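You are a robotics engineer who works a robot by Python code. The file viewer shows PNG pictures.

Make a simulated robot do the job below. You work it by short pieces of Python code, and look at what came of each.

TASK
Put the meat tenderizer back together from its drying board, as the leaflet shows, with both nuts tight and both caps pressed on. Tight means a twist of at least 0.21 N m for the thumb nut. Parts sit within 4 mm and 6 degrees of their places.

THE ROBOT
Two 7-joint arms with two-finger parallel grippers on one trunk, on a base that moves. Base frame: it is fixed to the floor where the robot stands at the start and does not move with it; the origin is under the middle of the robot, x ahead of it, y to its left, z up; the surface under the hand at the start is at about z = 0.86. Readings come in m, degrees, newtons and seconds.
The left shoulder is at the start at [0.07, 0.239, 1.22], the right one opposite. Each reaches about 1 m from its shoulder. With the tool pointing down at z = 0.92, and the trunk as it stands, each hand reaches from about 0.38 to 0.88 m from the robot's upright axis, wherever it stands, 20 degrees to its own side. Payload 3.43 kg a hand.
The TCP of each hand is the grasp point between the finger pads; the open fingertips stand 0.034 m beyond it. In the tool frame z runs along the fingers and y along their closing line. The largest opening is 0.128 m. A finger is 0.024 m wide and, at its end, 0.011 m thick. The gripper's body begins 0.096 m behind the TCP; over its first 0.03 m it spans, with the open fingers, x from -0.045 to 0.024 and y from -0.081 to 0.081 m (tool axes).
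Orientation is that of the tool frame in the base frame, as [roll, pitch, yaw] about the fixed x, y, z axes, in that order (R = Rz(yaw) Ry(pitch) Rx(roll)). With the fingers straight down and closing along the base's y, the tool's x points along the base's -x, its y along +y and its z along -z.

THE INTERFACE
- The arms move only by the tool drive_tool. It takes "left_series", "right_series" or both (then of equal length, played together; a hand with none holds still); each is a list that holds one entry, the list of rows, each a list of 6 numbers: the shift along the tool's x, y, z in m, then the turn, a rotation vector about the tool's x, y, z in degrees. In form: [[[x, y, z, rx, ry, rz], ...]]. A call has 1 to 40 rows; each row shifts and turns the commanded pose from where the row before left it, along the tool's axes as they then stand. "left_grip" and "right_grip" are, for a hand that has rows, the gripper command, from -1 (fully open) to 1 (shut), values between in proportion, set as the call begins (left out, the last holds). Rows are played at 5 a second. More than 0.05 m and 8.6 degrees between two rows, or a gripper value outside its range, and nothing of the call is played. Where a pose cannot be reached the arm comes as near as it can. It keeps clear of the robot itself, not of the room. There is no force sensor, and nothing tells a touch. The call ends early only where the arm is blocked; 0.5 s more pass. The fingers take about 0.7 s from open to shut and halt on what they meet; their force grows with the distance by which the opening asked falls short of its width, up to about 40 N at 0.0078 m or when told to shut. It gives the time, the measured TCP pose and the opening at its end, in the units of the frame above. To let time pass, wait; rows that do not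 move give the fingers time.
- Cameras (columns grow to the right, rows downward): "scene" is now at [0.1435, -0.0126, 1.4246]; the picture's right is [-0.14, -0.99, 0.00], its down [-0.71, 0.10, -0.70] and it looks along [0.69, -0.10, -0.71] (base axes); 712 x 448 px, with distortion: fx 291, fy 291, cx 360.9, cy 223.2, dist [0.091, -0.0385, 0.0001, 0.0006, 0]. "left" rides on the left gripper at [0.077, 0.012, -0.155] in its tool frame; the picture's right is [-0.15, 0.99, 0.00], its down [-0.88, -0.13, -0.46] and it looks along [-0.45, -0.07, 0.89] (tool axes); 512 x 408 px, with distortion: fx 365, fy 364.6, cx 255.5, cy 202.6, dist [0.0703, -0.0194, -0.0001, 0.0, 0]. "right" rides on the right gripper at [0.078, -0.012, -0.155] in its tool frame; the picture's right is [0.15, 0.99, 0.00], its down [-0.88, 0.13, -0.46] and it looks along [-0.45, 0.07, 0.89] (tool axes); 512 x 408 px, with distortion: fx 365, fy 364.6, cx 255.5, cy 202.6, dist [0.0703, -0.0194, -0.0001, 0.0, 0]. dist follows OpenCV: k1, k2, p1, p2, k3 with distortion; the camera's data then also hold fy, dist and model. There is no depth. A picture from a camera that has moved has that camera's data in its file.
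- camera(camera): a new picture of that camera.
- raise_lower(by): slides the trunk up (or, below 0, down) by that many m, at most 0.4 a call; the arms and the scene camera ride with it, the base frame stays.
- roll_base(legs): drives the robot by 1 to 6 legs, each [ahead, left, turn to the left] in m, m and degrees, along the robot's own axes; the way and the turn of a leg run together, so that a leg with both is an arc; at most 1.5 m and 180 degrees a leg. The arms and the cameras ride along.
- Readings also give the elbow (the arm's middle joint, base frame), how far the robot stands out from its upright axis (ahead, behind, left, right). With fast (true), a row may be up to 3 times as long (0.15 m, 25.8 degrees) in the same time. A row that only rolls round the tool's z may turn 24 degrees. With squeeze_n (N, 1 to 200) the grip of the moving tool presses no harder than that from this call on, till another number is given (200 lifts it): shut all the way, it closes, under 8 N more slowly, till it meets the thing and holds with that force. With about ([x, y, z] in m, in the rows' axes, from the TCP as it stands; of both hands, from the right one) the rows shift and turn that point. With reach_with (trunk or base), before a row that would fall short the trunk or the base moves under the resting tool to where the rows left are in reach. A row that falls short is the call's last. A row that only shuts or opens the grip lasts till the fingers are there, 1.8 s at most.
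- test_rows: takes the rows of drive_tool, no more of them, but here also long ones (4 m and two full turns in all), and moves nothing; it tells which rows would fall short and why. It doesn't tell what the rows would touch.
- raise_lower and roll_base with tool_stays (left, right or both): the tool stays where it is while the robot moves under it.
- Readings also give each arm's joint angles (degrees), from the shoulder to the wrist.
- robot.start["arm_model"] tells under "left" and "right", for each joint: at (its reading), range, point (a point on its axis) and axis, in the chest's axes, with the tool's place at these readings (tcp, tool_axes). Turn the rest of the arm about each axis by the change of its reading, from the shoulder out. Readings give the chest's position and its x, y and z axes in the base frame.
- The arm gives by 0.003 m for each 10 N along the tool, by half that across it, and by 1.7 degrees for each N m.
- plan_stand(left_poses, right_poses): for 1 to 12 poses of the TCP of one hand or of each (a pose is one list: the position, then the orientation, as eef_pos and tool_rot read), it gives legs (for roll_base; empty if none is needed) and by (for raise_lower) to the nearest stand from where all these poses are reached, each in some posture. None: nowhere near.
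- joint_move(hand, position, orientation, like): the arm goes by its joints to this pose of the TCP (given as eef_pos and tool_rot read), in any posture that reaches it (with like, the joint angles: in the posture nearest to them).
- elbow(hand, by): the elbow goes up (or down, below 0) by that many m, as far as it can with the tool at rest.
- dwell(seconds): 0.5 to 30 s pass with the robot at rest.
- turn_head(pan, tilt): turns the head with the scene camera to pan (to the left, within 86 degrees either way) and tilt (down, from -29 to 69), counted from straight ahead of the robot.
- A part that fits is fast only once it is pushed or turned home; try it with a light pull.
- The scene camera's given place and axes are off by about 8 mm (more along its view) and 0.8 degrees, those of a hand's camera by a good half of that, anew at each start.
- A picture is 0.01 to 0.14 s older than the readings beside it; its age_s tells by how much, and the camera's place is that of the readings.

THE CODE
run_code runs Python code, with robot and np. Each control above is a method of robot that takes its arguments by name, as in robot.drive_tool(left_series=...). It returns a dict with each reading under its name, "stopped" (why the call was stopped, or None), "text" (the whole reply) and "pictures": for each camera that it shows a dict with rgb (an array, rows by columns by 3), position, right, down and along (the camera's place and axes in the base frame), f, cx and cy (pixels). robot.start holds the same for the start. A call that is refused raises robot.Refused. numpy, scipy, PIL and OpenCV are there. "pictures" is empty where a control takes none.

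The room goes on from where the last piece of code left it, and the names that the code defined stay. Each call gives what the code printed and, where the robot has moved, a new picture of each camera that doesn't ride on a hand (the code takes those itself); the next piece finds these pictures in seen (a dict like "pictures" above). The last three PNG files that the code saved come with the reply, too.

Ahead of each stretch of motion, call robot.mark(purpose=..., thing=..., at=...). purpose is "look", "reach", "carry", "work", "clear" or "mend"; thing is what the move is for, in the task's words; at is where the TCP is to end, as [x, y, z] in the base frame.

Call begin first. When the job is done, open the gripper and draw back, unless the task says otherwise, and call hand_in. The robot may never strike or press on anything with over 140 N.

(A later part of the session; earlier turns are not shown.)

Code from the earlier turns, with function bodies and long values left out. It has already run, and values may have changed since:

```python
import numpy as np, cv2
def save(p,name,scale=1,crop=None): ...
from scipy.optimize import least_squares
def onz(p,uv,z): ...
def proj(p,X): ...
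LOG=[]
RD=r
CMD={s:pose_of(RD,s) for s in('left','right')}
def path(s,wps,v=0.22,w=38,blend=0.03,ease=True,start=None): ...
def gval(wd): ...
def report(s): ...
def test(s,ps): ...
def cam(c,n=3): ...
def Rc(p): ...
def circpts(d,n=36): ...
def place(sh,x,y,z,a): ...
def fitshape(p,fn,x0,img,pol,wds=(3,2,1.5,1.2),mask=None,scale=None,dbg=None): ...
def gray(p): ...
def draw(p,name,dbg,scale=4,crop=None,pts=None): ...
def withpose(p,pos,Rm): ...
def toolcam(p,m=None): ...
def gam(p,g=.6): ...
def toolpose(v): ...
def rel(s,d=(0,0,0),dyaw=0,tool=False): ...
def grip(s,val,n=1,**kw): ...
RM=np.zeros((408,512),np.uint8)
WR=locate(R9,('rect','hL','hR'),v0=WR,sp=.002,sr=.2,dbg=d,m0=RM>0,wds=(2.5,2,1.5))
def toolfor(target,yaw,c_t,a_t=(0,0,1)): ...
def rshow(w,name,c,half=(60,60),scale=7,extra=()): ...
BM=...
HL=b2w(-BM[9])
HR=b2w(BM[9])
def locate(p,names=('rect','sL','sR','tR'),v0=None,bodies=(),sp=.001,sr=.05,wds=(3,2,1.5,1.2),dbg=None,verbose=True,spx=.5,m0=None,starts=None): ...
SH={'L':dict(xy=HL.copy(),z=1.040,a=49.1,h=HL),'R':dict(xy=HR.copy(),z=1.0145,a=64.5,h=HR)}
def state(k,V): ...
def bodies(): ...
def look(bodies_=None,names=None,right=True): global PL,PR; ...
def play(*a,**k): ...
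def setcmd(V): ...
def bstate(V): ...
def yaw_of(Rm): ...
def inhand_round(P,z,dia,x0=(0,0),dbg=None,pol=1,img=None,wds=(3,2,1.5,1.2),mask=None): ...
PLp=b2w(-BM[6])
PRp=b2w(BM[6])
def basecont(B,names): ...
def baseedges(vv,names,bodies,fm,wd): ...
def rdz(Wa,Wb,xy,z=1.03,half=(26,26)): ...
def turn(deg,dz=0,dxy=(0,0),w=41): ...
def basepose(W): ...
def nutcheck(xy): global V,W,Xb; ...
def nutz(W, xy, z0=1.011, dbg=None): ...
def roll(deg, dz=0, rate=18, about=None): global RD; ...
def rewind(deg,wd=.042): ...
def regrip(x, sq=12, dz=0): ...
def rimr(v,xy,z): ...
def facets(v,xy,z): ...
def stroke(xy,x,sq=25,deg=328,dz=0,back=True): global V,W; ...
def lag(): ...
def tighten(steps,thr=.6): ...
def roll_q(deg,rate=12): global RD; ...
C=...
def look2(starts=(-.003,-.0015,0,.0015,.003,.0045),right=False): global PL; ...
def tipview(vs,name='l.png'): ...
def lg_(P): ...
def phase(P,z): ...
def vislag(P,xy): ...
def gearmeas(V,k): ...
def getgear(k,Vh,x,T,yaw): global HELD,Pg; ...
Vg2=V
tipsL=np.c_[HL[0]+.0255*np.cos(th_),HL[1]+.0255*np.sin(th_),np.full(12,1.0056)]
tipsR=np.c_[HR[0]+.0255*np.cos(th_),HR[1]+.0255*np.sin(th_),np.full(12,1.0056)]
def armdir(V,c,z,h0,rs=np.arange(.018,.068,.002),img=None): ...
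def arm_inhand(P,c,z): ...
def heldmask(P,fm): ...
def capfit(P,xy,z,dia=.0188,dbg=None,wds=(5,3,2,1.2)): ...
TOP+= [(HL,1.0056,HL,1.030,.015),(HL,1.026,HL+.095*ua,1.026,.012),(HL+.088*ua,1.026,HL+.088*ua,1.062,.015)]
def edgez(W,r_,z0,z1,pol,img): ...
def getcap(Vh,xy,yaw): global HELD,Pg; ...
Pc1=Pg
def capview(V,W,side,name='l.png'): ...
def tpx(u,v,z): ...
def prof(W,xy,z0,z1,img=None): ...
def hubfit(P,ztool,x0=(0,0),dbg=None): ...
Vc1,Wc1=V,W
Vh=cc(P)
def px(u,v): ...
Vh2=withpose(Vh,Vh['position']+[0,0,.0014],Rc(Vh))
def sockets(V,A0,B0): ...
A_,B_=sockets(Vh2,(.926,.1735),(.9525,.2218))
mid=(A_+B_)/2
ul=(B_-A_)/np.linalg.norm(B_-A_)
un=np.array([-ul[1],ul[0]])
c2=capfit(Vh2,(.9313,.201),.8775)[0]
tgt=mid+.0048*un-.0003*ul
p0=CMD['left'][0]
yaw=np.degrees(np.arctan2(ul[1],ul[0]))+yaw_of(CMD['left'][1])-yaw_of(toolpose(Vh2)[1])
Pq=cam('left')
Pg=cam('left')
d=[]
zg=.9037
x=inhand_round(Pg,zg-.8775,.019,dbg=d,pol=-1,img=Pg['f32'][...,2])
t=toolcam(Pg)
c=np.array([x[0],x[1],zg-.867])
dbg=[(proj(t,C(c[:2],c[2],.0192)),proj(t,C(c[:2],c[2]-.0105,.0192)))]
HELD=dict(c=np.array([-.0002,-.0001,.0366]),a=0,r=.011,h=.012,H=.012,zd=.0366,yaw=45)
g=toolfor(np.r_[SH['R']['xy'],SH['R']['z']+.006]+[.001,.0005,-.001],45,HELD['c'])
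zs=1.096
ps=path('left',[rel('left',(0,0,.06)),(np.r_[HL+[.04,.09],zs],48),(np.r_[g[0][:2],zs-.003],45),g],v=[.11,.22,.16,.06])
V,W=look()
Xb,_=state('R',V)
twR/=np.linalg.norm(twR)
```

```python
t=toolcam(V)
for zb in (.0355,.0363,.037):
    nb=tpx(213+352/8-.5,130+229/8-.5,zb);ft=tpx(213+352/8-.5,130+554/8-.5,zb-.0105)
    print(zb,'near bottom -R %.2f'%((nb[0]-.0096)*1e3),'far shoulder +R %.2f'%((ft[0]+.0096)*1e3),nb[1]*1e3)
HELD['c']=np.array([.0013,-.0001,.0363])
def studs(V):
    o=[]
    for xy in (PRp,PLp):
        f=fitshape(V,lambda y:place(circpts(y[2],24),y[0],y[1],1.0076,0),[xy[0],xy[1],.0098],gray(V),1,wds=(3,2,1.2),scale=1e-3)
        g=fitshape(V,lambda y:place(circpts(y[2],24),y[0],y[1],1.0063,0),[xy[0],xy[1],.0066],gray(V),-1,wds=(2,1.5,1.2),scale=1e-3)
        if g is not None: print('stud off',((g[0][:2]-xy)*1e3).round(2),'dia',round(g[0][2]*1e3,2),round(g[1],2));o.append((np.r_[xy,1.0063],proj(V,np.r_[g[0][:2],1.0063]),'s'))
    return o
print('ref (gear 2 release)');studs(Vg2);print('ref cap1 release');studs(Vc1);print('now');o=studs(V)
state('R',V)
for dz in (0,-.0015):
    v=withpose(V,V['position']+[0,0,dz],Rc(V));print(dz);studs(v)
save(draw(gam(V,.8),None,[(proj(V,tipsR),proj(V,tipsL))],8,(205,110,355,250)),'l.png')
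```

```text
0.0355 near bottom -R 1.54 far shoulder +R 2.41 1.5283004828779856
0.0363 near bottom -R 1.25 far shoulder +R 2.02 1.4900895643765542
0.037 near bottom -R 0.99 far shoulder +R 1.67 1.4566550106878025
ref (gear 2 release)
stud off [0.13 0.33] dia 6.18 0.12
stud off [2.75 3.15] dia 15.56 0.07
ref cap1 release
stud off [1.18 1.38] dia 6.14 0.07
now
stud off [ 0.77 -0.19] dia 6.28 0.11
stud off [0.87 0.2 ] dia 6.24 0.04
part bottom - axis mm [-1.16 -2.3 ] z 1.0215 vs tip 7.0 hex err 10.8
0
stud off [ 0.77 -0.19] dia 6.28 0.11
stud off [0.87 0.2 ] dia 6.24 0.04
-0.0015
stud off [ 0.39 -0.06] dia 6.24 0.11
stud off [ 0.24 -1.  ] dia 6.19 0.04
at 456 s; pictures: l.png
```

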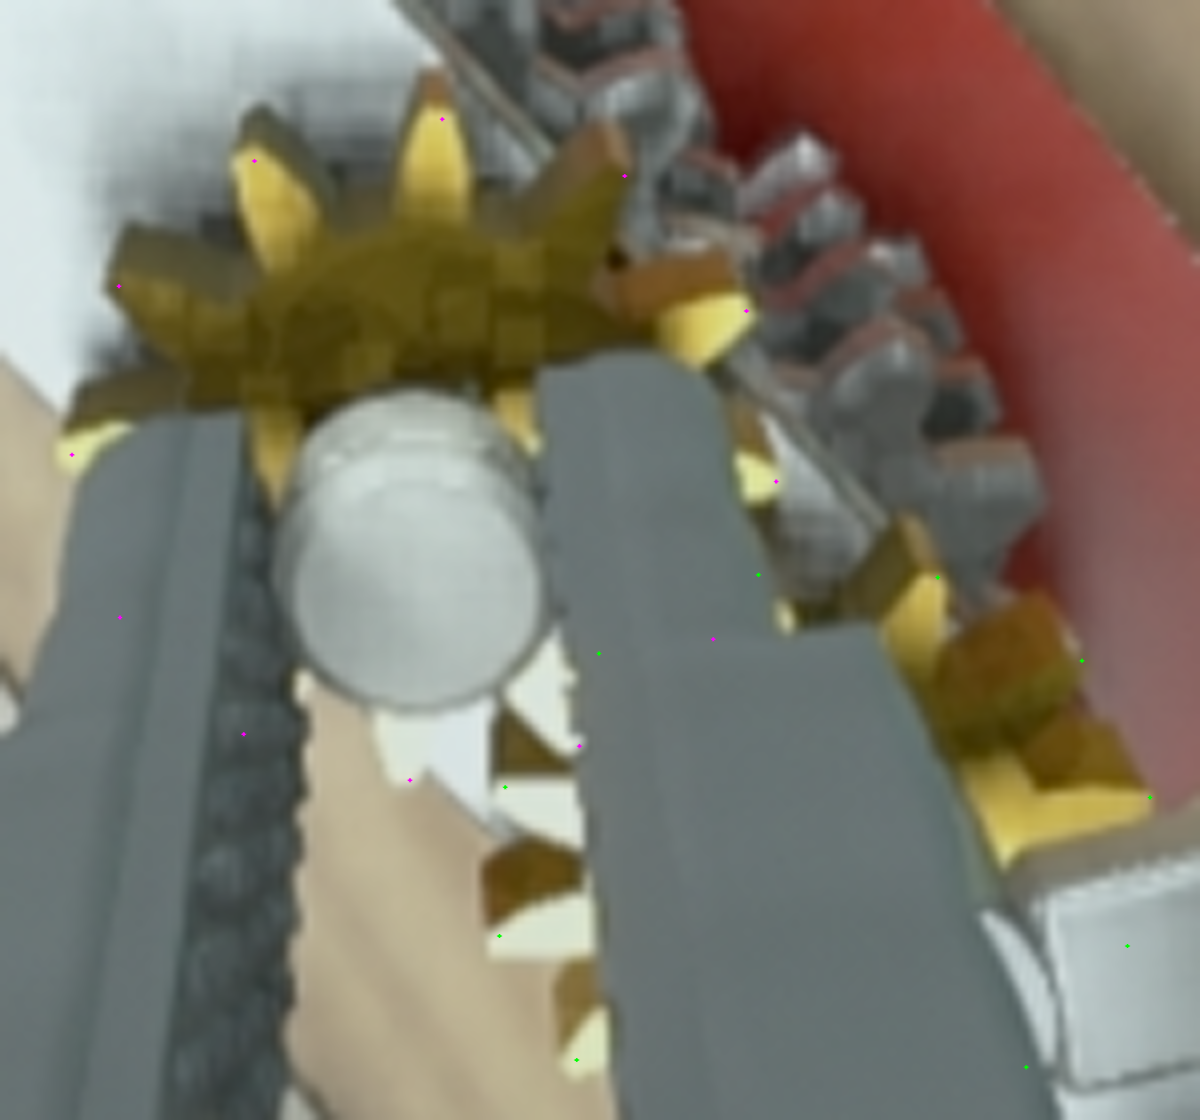

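```python
NOSYNC=True
play(left=path('left',[rel('left',(.0015,.0022,-.003))],v=.015),quiet=True);report('left')
V,W=look();Xb,_=state('R',V);capview(V,W,'R');studs(V)
save(draw(gam(V,.8),None,[(proj(V,tipsR),proj(V,tipsL))],8,(205,110,355,250)),'s.png')
print(prof(W,HR-.008*twR,1.010,1.040))
```

```text
left t 457.3 pos [ 0.5375 -0.3736  1.0533] yaw 45.0 err mm [-0.3 -1.3  0.2] deg [-0.    0.21 -0.  ] w 0.0178 q [94.4, 4.9, -85.3, 80.7, -86.4, 95.5, -28.6] chz 1.2207 stop None
locate left [-0.46 -0.07  1.5 ] [0.   0.07 0.03] n 72 med 0.29 sd [0.18 0.37 0.44]
pos [ 0.5367 -0.3748  1.056 ] yaw 45.11 tilt [-0.25 -0.02]
part bottom - axis mm [ 0.21 -0.83] z 1.0197 vs tip 5.2 hex err 10.9
stud off [ 0.55 -0.89] dia 6.34 0.09
stud off [0.61 0.36] dia 6.18 0.09
[(np.float64(1010.9), np.float32(1.53)), (np.float64(1012.1), np.float32(-0.47)), (np.float64(1013.7), np.float32(2.96)), (np.float64(1017.8), np.float32(0.28)), (np.float64(1020.3), np.float32(-0.85)), (np.float64(1023.6), np.float32(2.17)), (np.float64(1026.0), np.float32(-2.41)), (np.float64(1028.2), np.float32(2.37)), (np.float64(1034.4), np.float32(-0.27))]
at 457 s; pictures: scene, l.png, s.png
```

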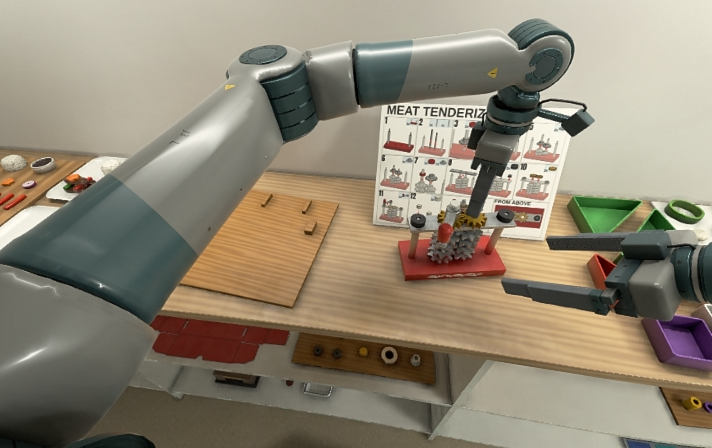

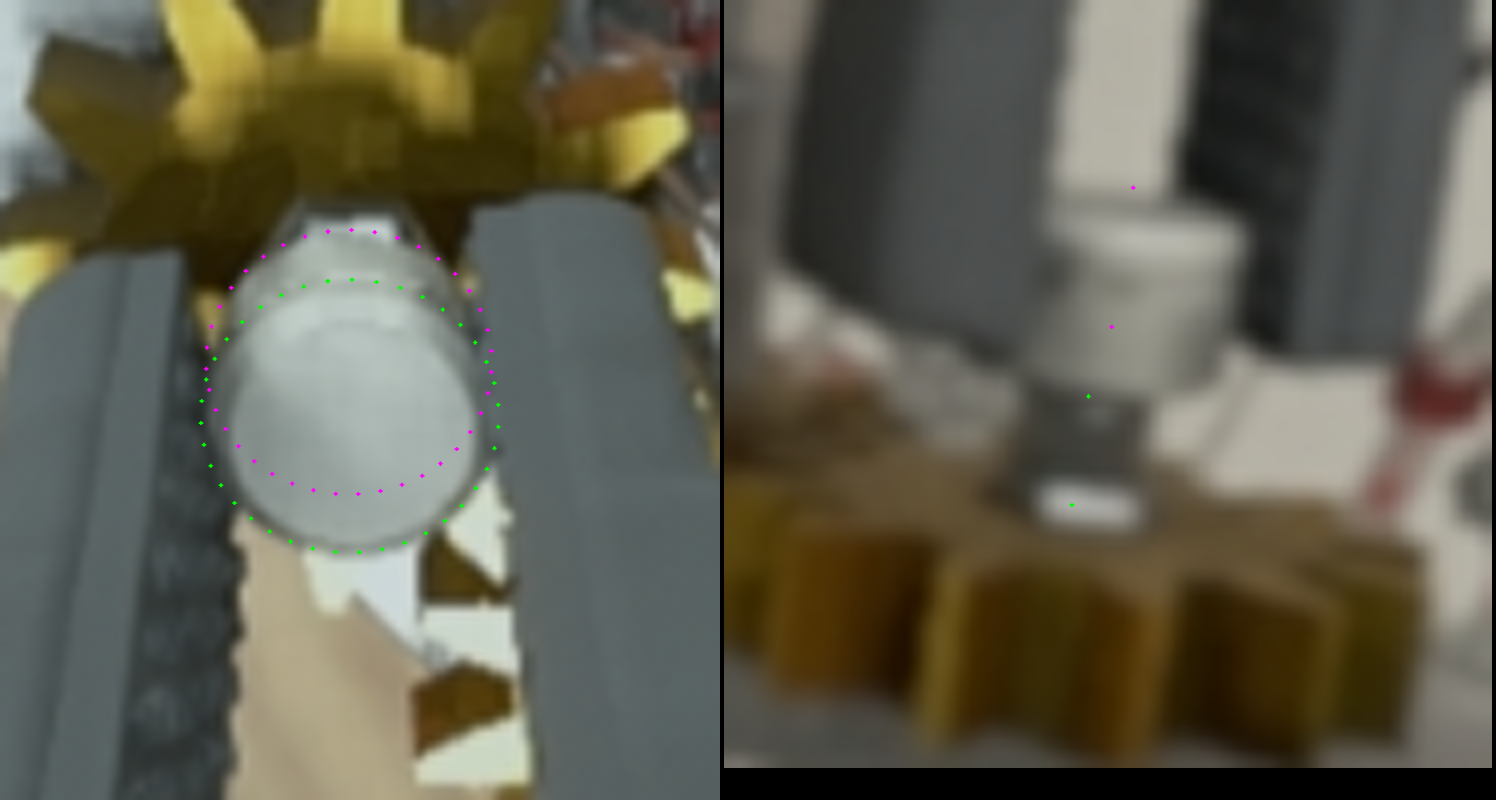

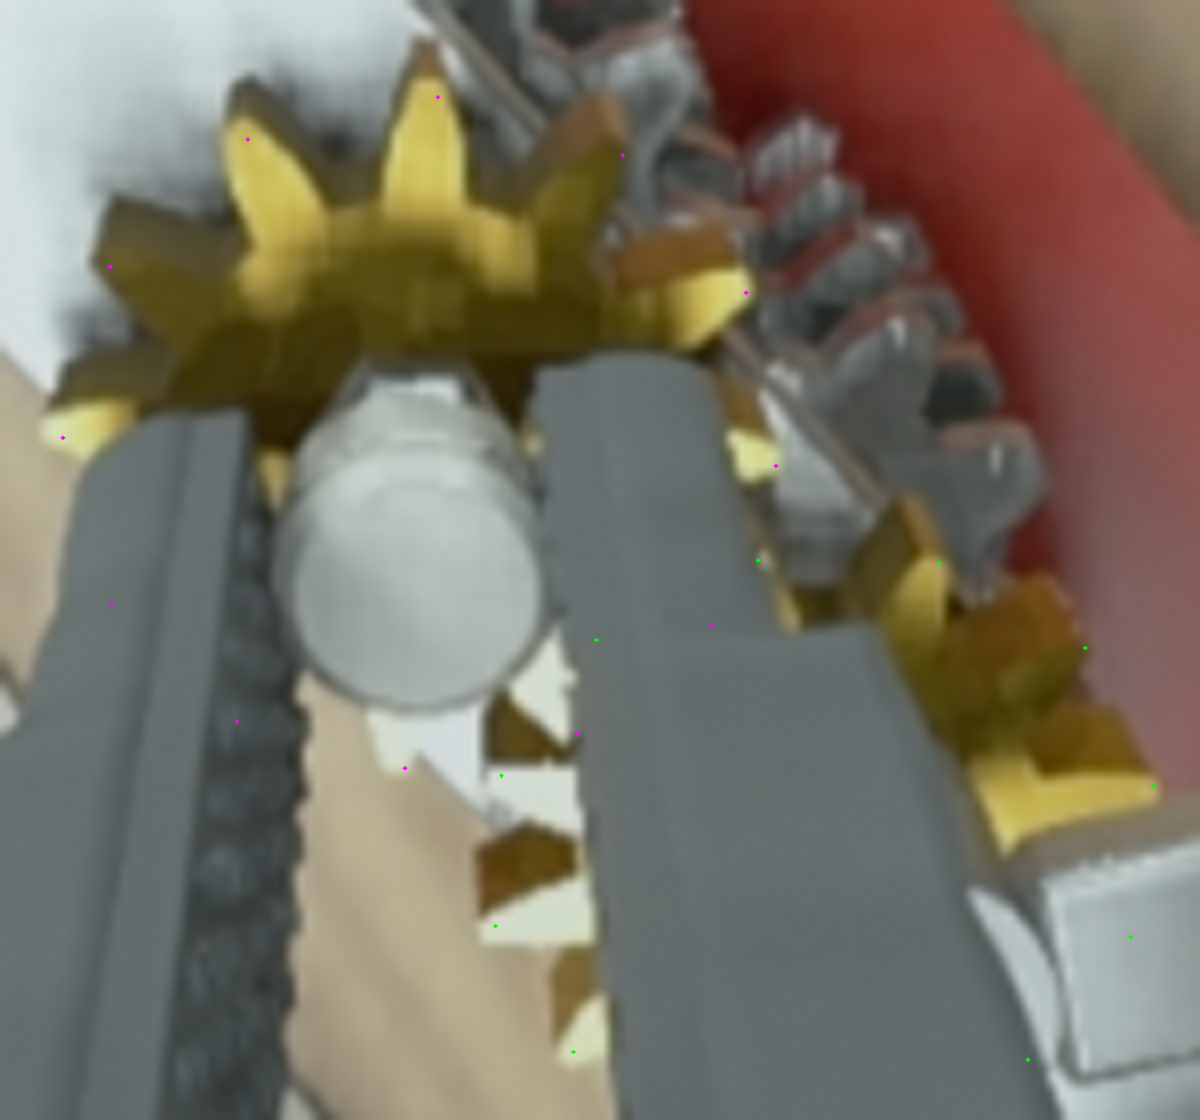

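```python
t=toolcam(V)
def tq(u,v,z): return np.ravel(onz(t,np.array([[205+u/8-.5,110+v/8-.5]]),z))
for zt in (.0466,.0476,.0486):
    Pt=np.array([tq(*q,zt)[:2] for q in [(428,76),(236,120),(42,432),(752,280),(396,773),(783,461),(570,742)]])
    s=least_squares(lambda y:np.linalg.norm(Pt-y[:2],axis=1)-y[2],[0,0,.026]);print(zt,(s.x*1e3).round(2),(s.fun*1e3).round(2))
```

```text
0.0466 [ 2.93  0.24 25.96] [ 0.04 -0.05  0.03  0.   -0.05 -0.02  0.05]
0.0476 [ 2.55  0.19 26.09] [ 0.04 -0.05  0.03  0.   -0.05 -0.02  0.05]
0.0486 [ 2.16  0.14 26.23] [ 0.04 -0.05  0.03  0.   -0.05 -0.02  0.05]
at 457 s; pictures: none, as the robot has not moved
```

```python
robot.mark(purpose='work',thing='cap',at=[float(HR[0]),float(HR[1]),1.042])
p0=CMD['left'][0];y=yaw_of(CMD['left'][1]);z0r=RD['left_eef_pos'][2];Wh=W
play(left=path('left',[(p0+[-.0006,-.0002,-.001],y),(p0+[-.0006,-.0002,-.0135],y)],v=[.006,.015]),quiet=True);report('left')
V,W=look();Xb,_=state('R',V);capview(V,W,'R');print('moved',RD['left_eef_pos'][2]-z0r)
print(prof(W,HR-.008*twR,1.000,1.030))
```

```text
left t 459.3 pos [ 0.5357 -0.3717  1.046 ] yaw 45.0 err mm [-1.5  0.8  6.4] deg [-0.21  0.07  0.  ] w 0.0178 q [93.8, 4.9, -85.7, 80.9, -87.1, 94.9, -28.5] chz 1.2214 stop None
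locate left [ 0.23 -1.13  1.35] [-0.01  0.09  0.05] n 74 med 0.28 sd [0.15 0.29 0.34]
pos [ 0.5363 -0.374   1.0475] yaw 45.05 tilt [-0.2  -0.12]
part bottom - axis mm [-0.23 -0.15] z 1.0112 vs tip -3.3 hex err 10.8
moved -0.007299999999999862
[(np.float64(1003.5), np.float32(2.68)), (np.float64(1006.3), np.float32(0.51)), (np.float64(1008.5), np.float32(-0.16)), (np.float64(1011.6), np.float32(1.17)), (np.float64(1013.2), np.float32(-1.12)), (np.float64(1015.3), np.float32(3.62)), (np.float64(1017.9), np.float32(-2.57)), (np.float64(1019.9), np.float32(-1.02)), (np.float64(1021.9), np.float32(2.19)), (np.float64(1024.2), np.float32(0.46)), (np.float64(1025.5), np.float32(-0.18)), (np.float64(1027.2), np.float32(0.54))]
at 459 s; pictures: scene, l.png
```

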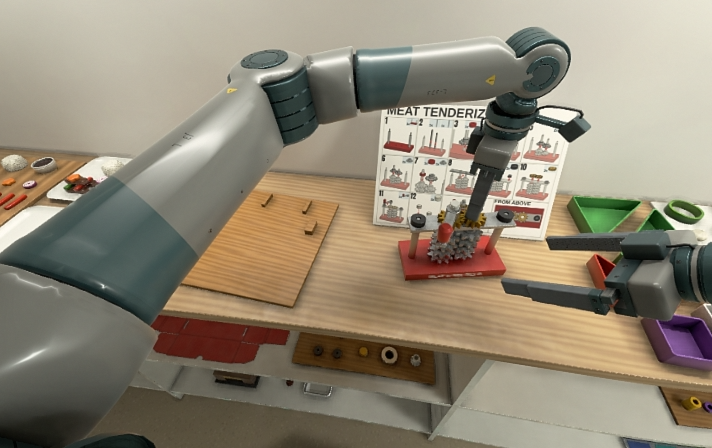

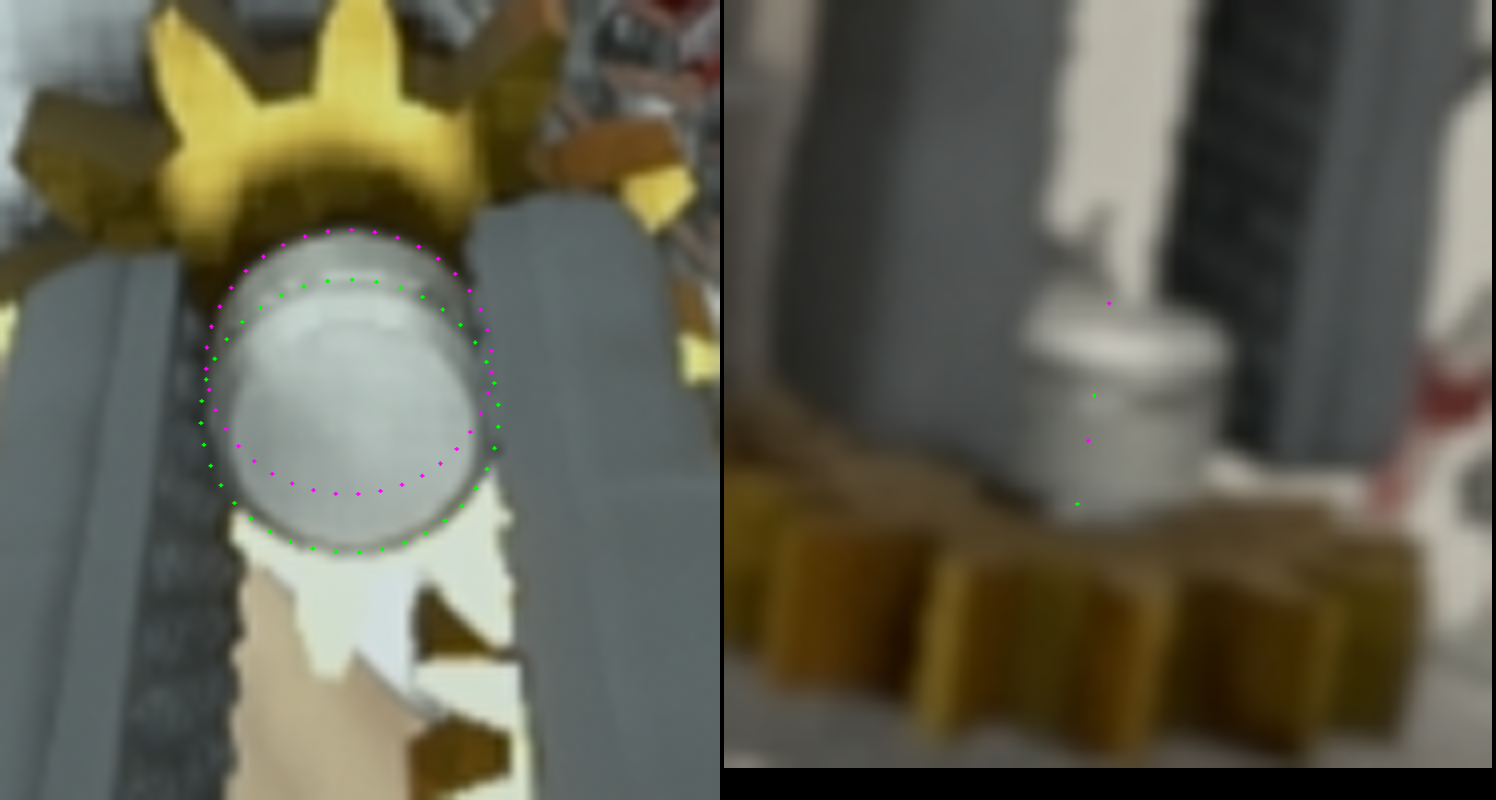

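```python
Wa=W
play(left=path('left',[rel('left',(0,0,-.0035))],v=.01),quiet=True);report('left')
V,W=look();Xb,_=state('R',V);capview(V,W,'R');print('moved',RD['left_eef_pos'][2]-z0r)
print(prof(W,HR-.008*twR,1.000,1.030))
save(np.hstack([rshow(w,None,np.r_[HR,1.010],(30,26),14) for w in (Wa,W)]),'s.png')
```

```text
left t 460.1 pos [ 0.5357 -0.3718  1.046 ] yaw 45.0 err mm [-1.5  0.7  9.9] deg [-0.21  0.07  0.  ] w 0.0178 q [93.7, 4.9, -85.7, 80.8, -87.2, 94.8, -28.6] chz 1.2219 stop None
locate left [ 0.36 -0.87  1.03] [-0.01  0.07  0.06] n 73 med 0.33 sd [0.12 0.22 0.3 ]
pos [ 0.5365 -0.3739  1.0472] yaw 45.03 tilt [-0.16 -0.2 ]
part bottom - axis mm [ 0.01 -0.08] z 1.0109 vs tip -3.6 hex err 10.8
moved -0.007299999999999862
[(np.float64(1001.5), np.float32(-0.27)), (np.float64(1003.6), np.float32(1.83)), (np.float64(1005.9), np.float32(0.86)), (np.float64(1007.9), np.float32(0.38)), (np.float64(1010.8), np.float32(0.47)), (np.float64(1012.4), np.float32(-0.39)), (np.float64(1015.2), np.float32(2.53)), (np.float64(1017.9), np.float32(-2.21)), (np.float64(1020.2), np.float32(-0.37)), (np.float64(1022.2), np.float32(1.64)), (np.float64(1026.8), np.float32(0.47))]
at 460 s; pictures: scene, l.png, s.png
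```

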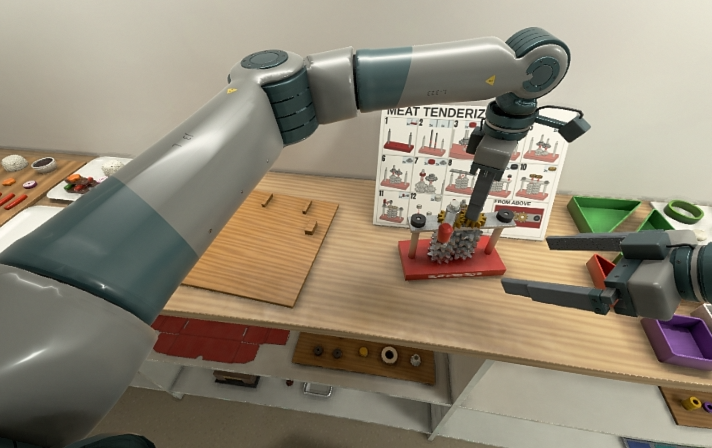

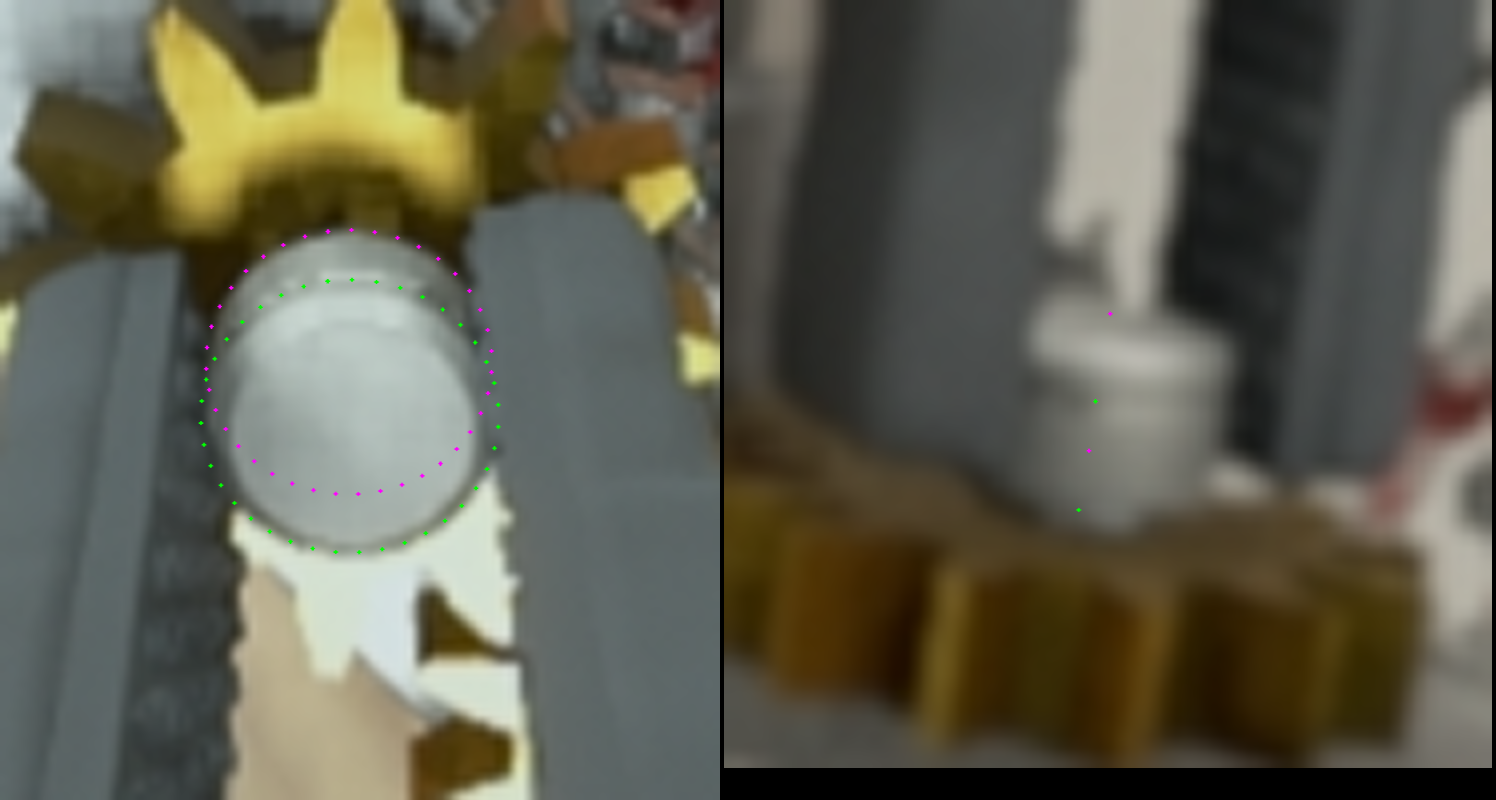

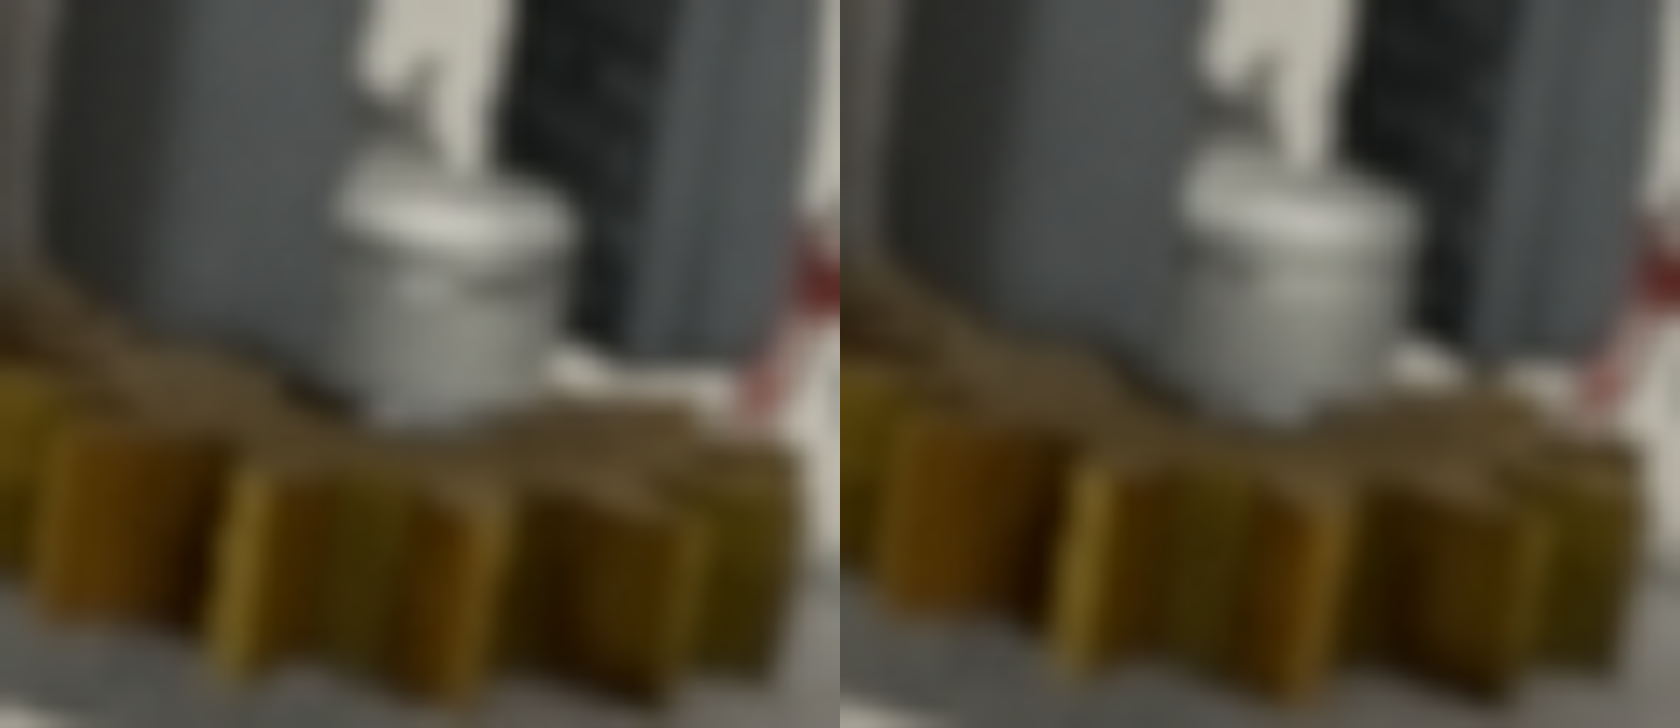

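```python
Wb=W;Vb=V
play(left=path('left',[rel('left',(0,0,.0118))],v=.018),quiet=True);report('left')
V,W=look();Xb,_=state('R',V);capview(V,W,'R');print('moved',RD['left_eef_pos'][2]-z0r)
print(prof(W,HR-.008*twR,1.000,1.030))
save(np.hstack([rshow(w,None,np.r_[HR,1.005],(30,30),14) for w in (Wb,W)]),'s.png')
```

```text
left t 461.2 pos [ 0.536  -0.3722  1.0462] yaw 45.0 err mm [-1.2  0.3 -1.7] deg [ 0.    0.14 -0.  ] w 0.0178 q [93.9, 4.9, -85.6, 80.9, -86.9, 95.1, -28.4] chz 1.2199 stop None
locate left [-0.4  -1.2   1.23] [-0.01  0.09  0.06] n 74 med 0.36 sd [0.13 0.23 0.29]
pos [ 0.5365 -0.3743  1.0476] yaw 45.12 tilt [-0.25  0.02]
part bottom - axis mm [-0.05 -0.36] z 1.0113 vs tip -3.2 hex err 10.9
moved -0.007099999999999884
[(np.float64(1001.8), np.float32(-0.23)), (np.float64(1003.4), np.float32(2.92)), (np.float64(1006.5), np.float32(0.82)), (np.float64(1009.2), np.float32(0.21)), (np.float64(1012.6), np.float32(-0.92)), (np.float64(1015.5), np.float32(3.1)), (np.float64(1018.2), np.float32(-2.81)), (np.float64(1022.0), np.float32(1.71)), (np.float64(1025.7), np.float32(-0.16)), (np.float64(1027.1), np.float32(0.8))]
at 461 s; pictures: scene, l.png, s.png
```

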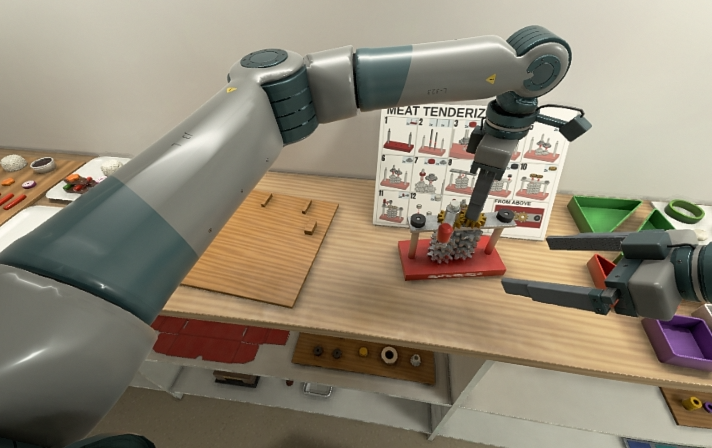

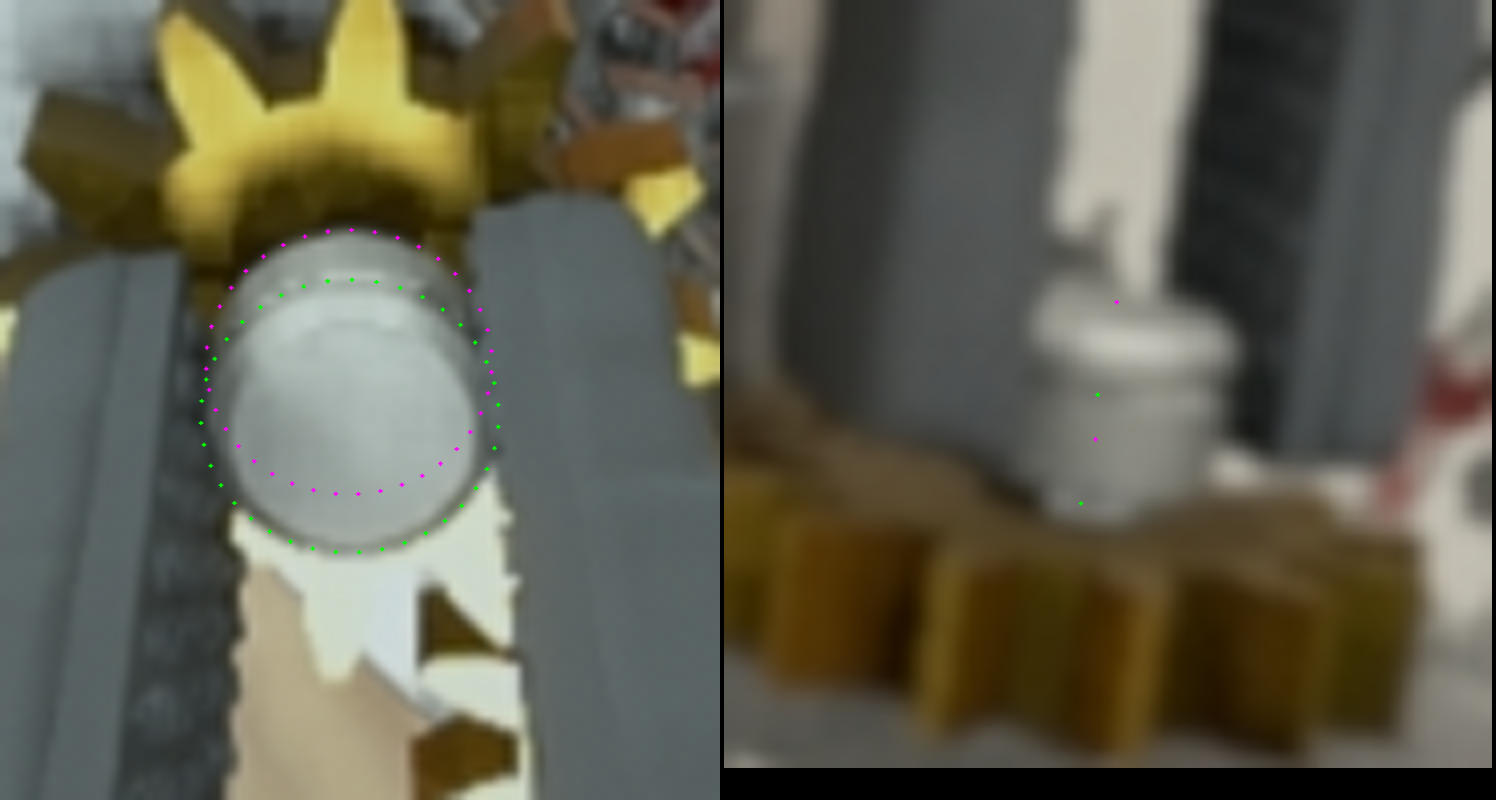

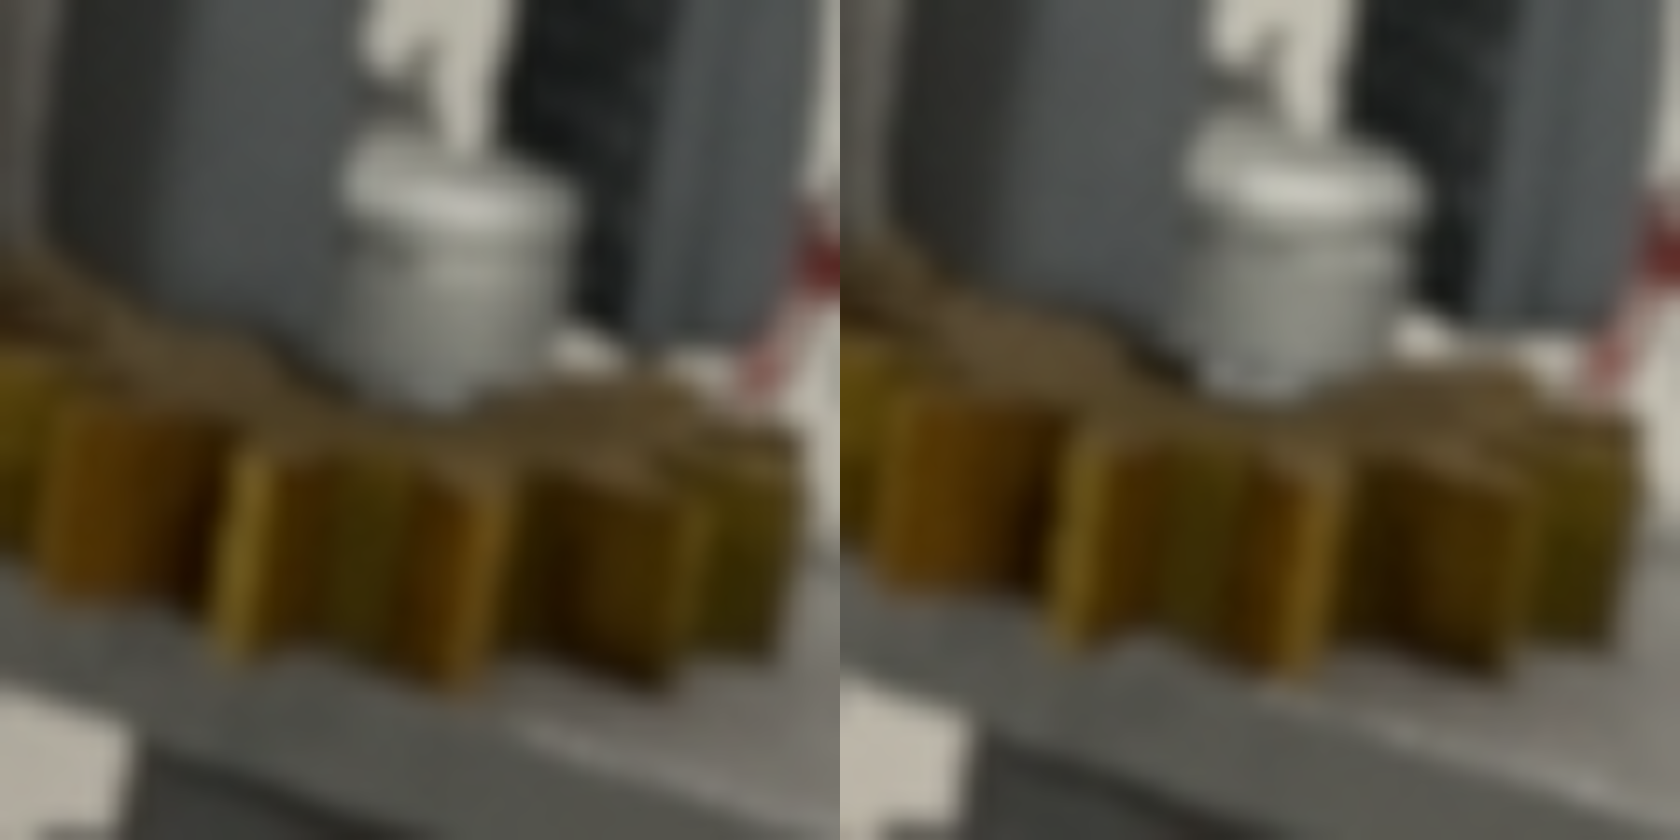

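```python
Rs=[P for P in LOG if P['cam']=='right'][-22:]
def tm(P): return P['rd'].get('time',P['rd'].get('t'))
print([(P['id'],tm(P)) for P in Rs])
def locR(P):
    w0=withpose(P,WR['position'],Rc(WR));return locate(P,('rect',),v0=w0,bodies=bodies(),sp=.0007,sr=.1,m0=RM>0,wds=(2.5,2,1.5),verbose=False)
Wt=locR([P for P in Rs if abs(tm(P)-430.8)<.3][0]);Wl=locR([P for P in Rs if abs(tm(P)-448.1)<.3][0])
def unwrap(W,xy,z0,z1,half=.016,res=.00005,depth=0):
    tw=(W['position'][:2]-xy);tw/=np.linalg.norm(tw);n=np.array([-tw[1],tw[0]])
    s=np.arange(-half,half,res);z=np.arange(z1,z0,-res);S_,Z=np.meshgrid(s,z)
    X=np.c_[xy[0]+S_.ravel()*n[0]+depth*tw[0],xy[1]+S_.ravel()*n[1]+depth*tw[1],Z.ravel()];q=proj(W,X).astype(np.float32).reshape(len(z),len(s),2)
    im=cv2.remap(W['f32'],q[...,0],q[...,1],cv2.INTER_CUBIC).clip(0,255).astype(np.uint8)
    for k in range(int(z0*1e3)+1,int(z1*1e3)+1):
        r=int((z1-k/1e3)/res);im[r:r+1,:14 if k%2==0 else 7]=(255,0,255)
        if k%2==0: cv2.putText(im,str(k),(16,r+4),0,.4,(255,255,0),1)
    return im
row1=np.hstack([unwrap(Wt,HL,1.024,1.048,depth=.004),unwrap(Wl,HL,1.024,1.048,depth=.0096),unwrap(Wl,HL,1.024,1.048,depth=-.0078)])
row2=np.hstack([unwrap(Wt,HR,1.000,1.024,depth=.004),unwrap(Wb,HR,1.000,1.024,depth=.0096),unwrap(Wb,HR,1.000,1.024,depth=-.0078)])
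save(np.vstack([row1,row2[:row1.shape[0]]]),'l.png')
```

```text
[(243, 395.7), (245, 396.4), (249, 408.1), (251, 409.5), (254, 411.0), (258, 422.8), (260, 424.3), (262, 425.6), (264, 426.3), (266, 430.8), (269, 436.7), (271, 437.6), (273, 439.3), (275, 440.0), (277, 441.4), (279, 442.7), (281, 448.1), (285, 456.3), (287, 457.3), (289, 459.3), (291, 460.1), (293, 461.2)]
at 461 s; pictures: l.png
```

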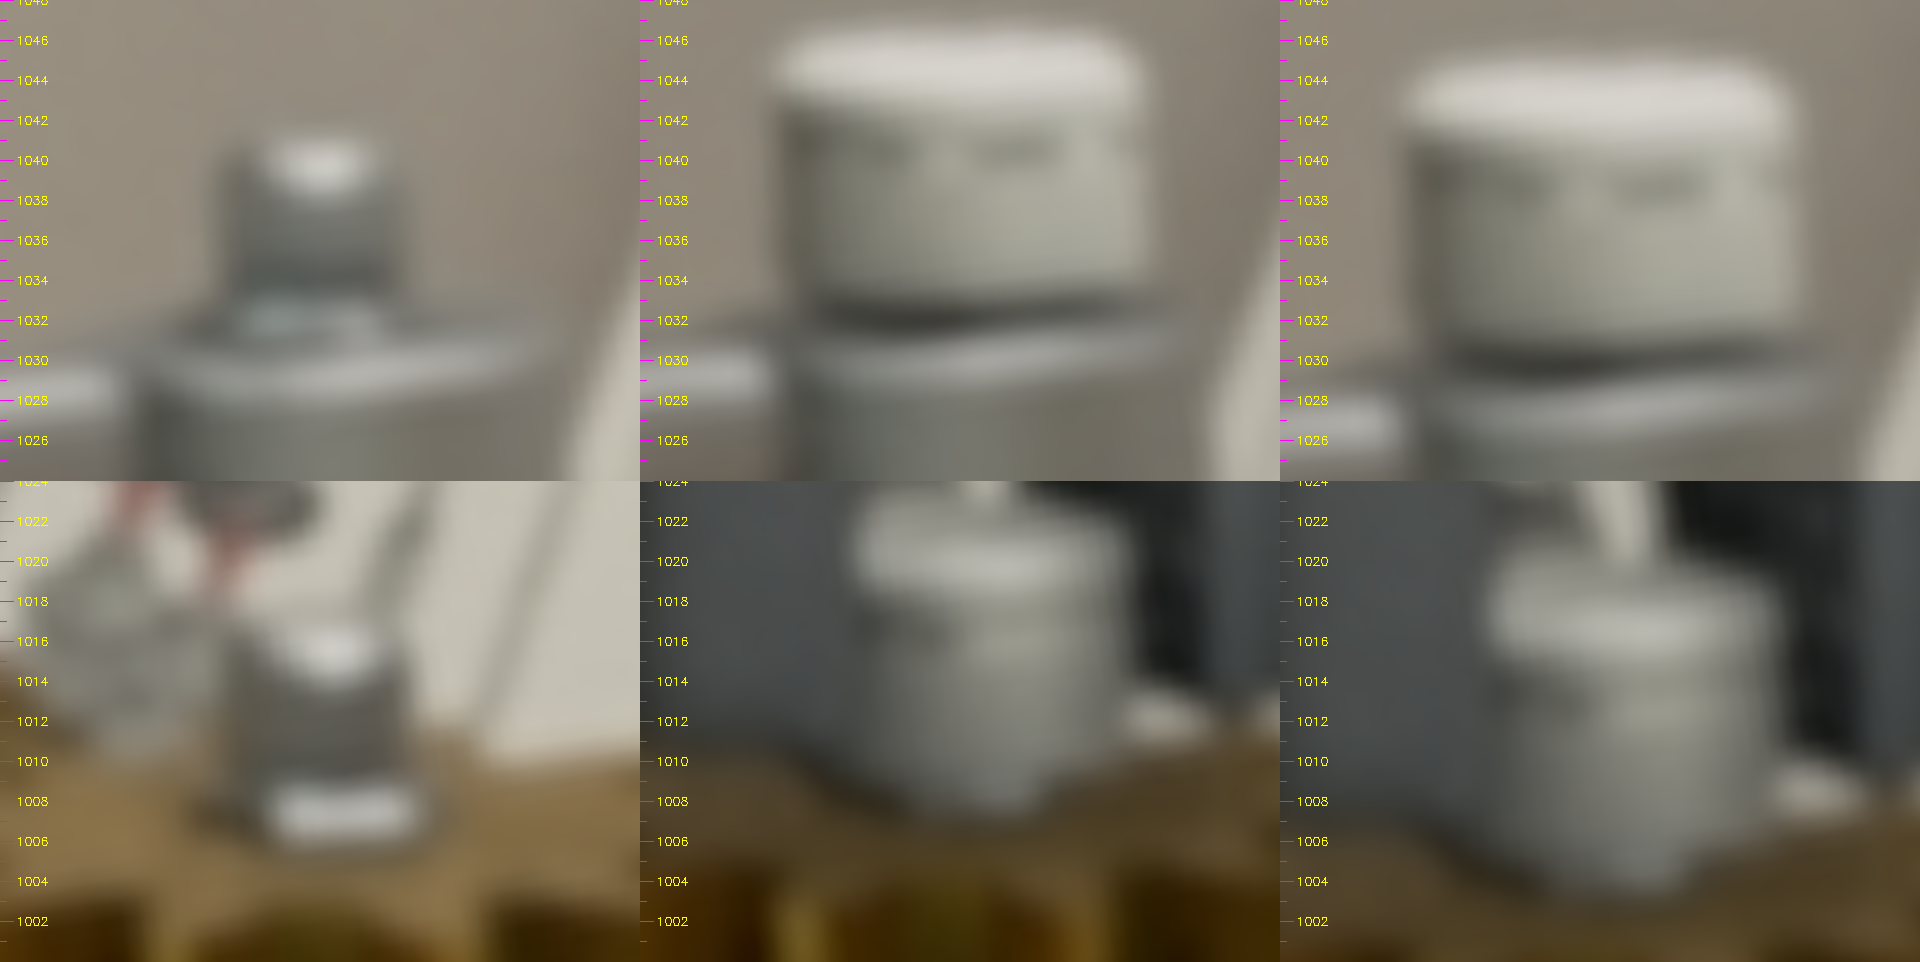

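```python
robot.mark(purpose='clear',thing='cap',at=[float(HR[0]),float(HR[1]),1.15])
play(left=path('left',[rel('left',(0,0,-.003))],v=.015),quiet=True)
grip('left',gval(.044),2,quiet=True);HELD={};NOSYNC=False
TOP.append((HR,1.006,HR,1.020,.011))
p0=CMD['left'][0];y0=yaw_of(CMD['left'][1])
play(left=path('left',[(p0+[0,0,.06],y0),(np.r_[p0[:2]+[.012,.022],1.15],y0-10)],v=[.11,.14]),quiet=True);report('left')
V,W=look();Vf,Wf=V,W
save(draw(gam(V,.8),None,[],4,(80,20,440,290)),'l.png')
save(rshow(W,None,np.r_[BM[:2]+[-.01,0],.965],(135,125),4),'s.png')
```

```text
left t 465.0 pos [ 0.5493 -0.3503  1.15  ] yaw 35.2 err mm [0.1 0.2 0. ] deg [-0.12 -0.09  0.15] w 0.0433 q [103.5, 7.1, -84.4, 79.9, -78.3, 99.1, -40.3] chz 1.2252 stop None
locate left [ 0.75 -0.38  1.6 ] [-0.01  0.04  0.05] n 63 med 0.49 sd [0.25 0.53 0.69]
pos [ 0.5484 -0.3515  1.1518] yaw 35.27 tilt [ 0.05 -0.1 ]
at 465 s; pictures: scene, l.png, s.png
```

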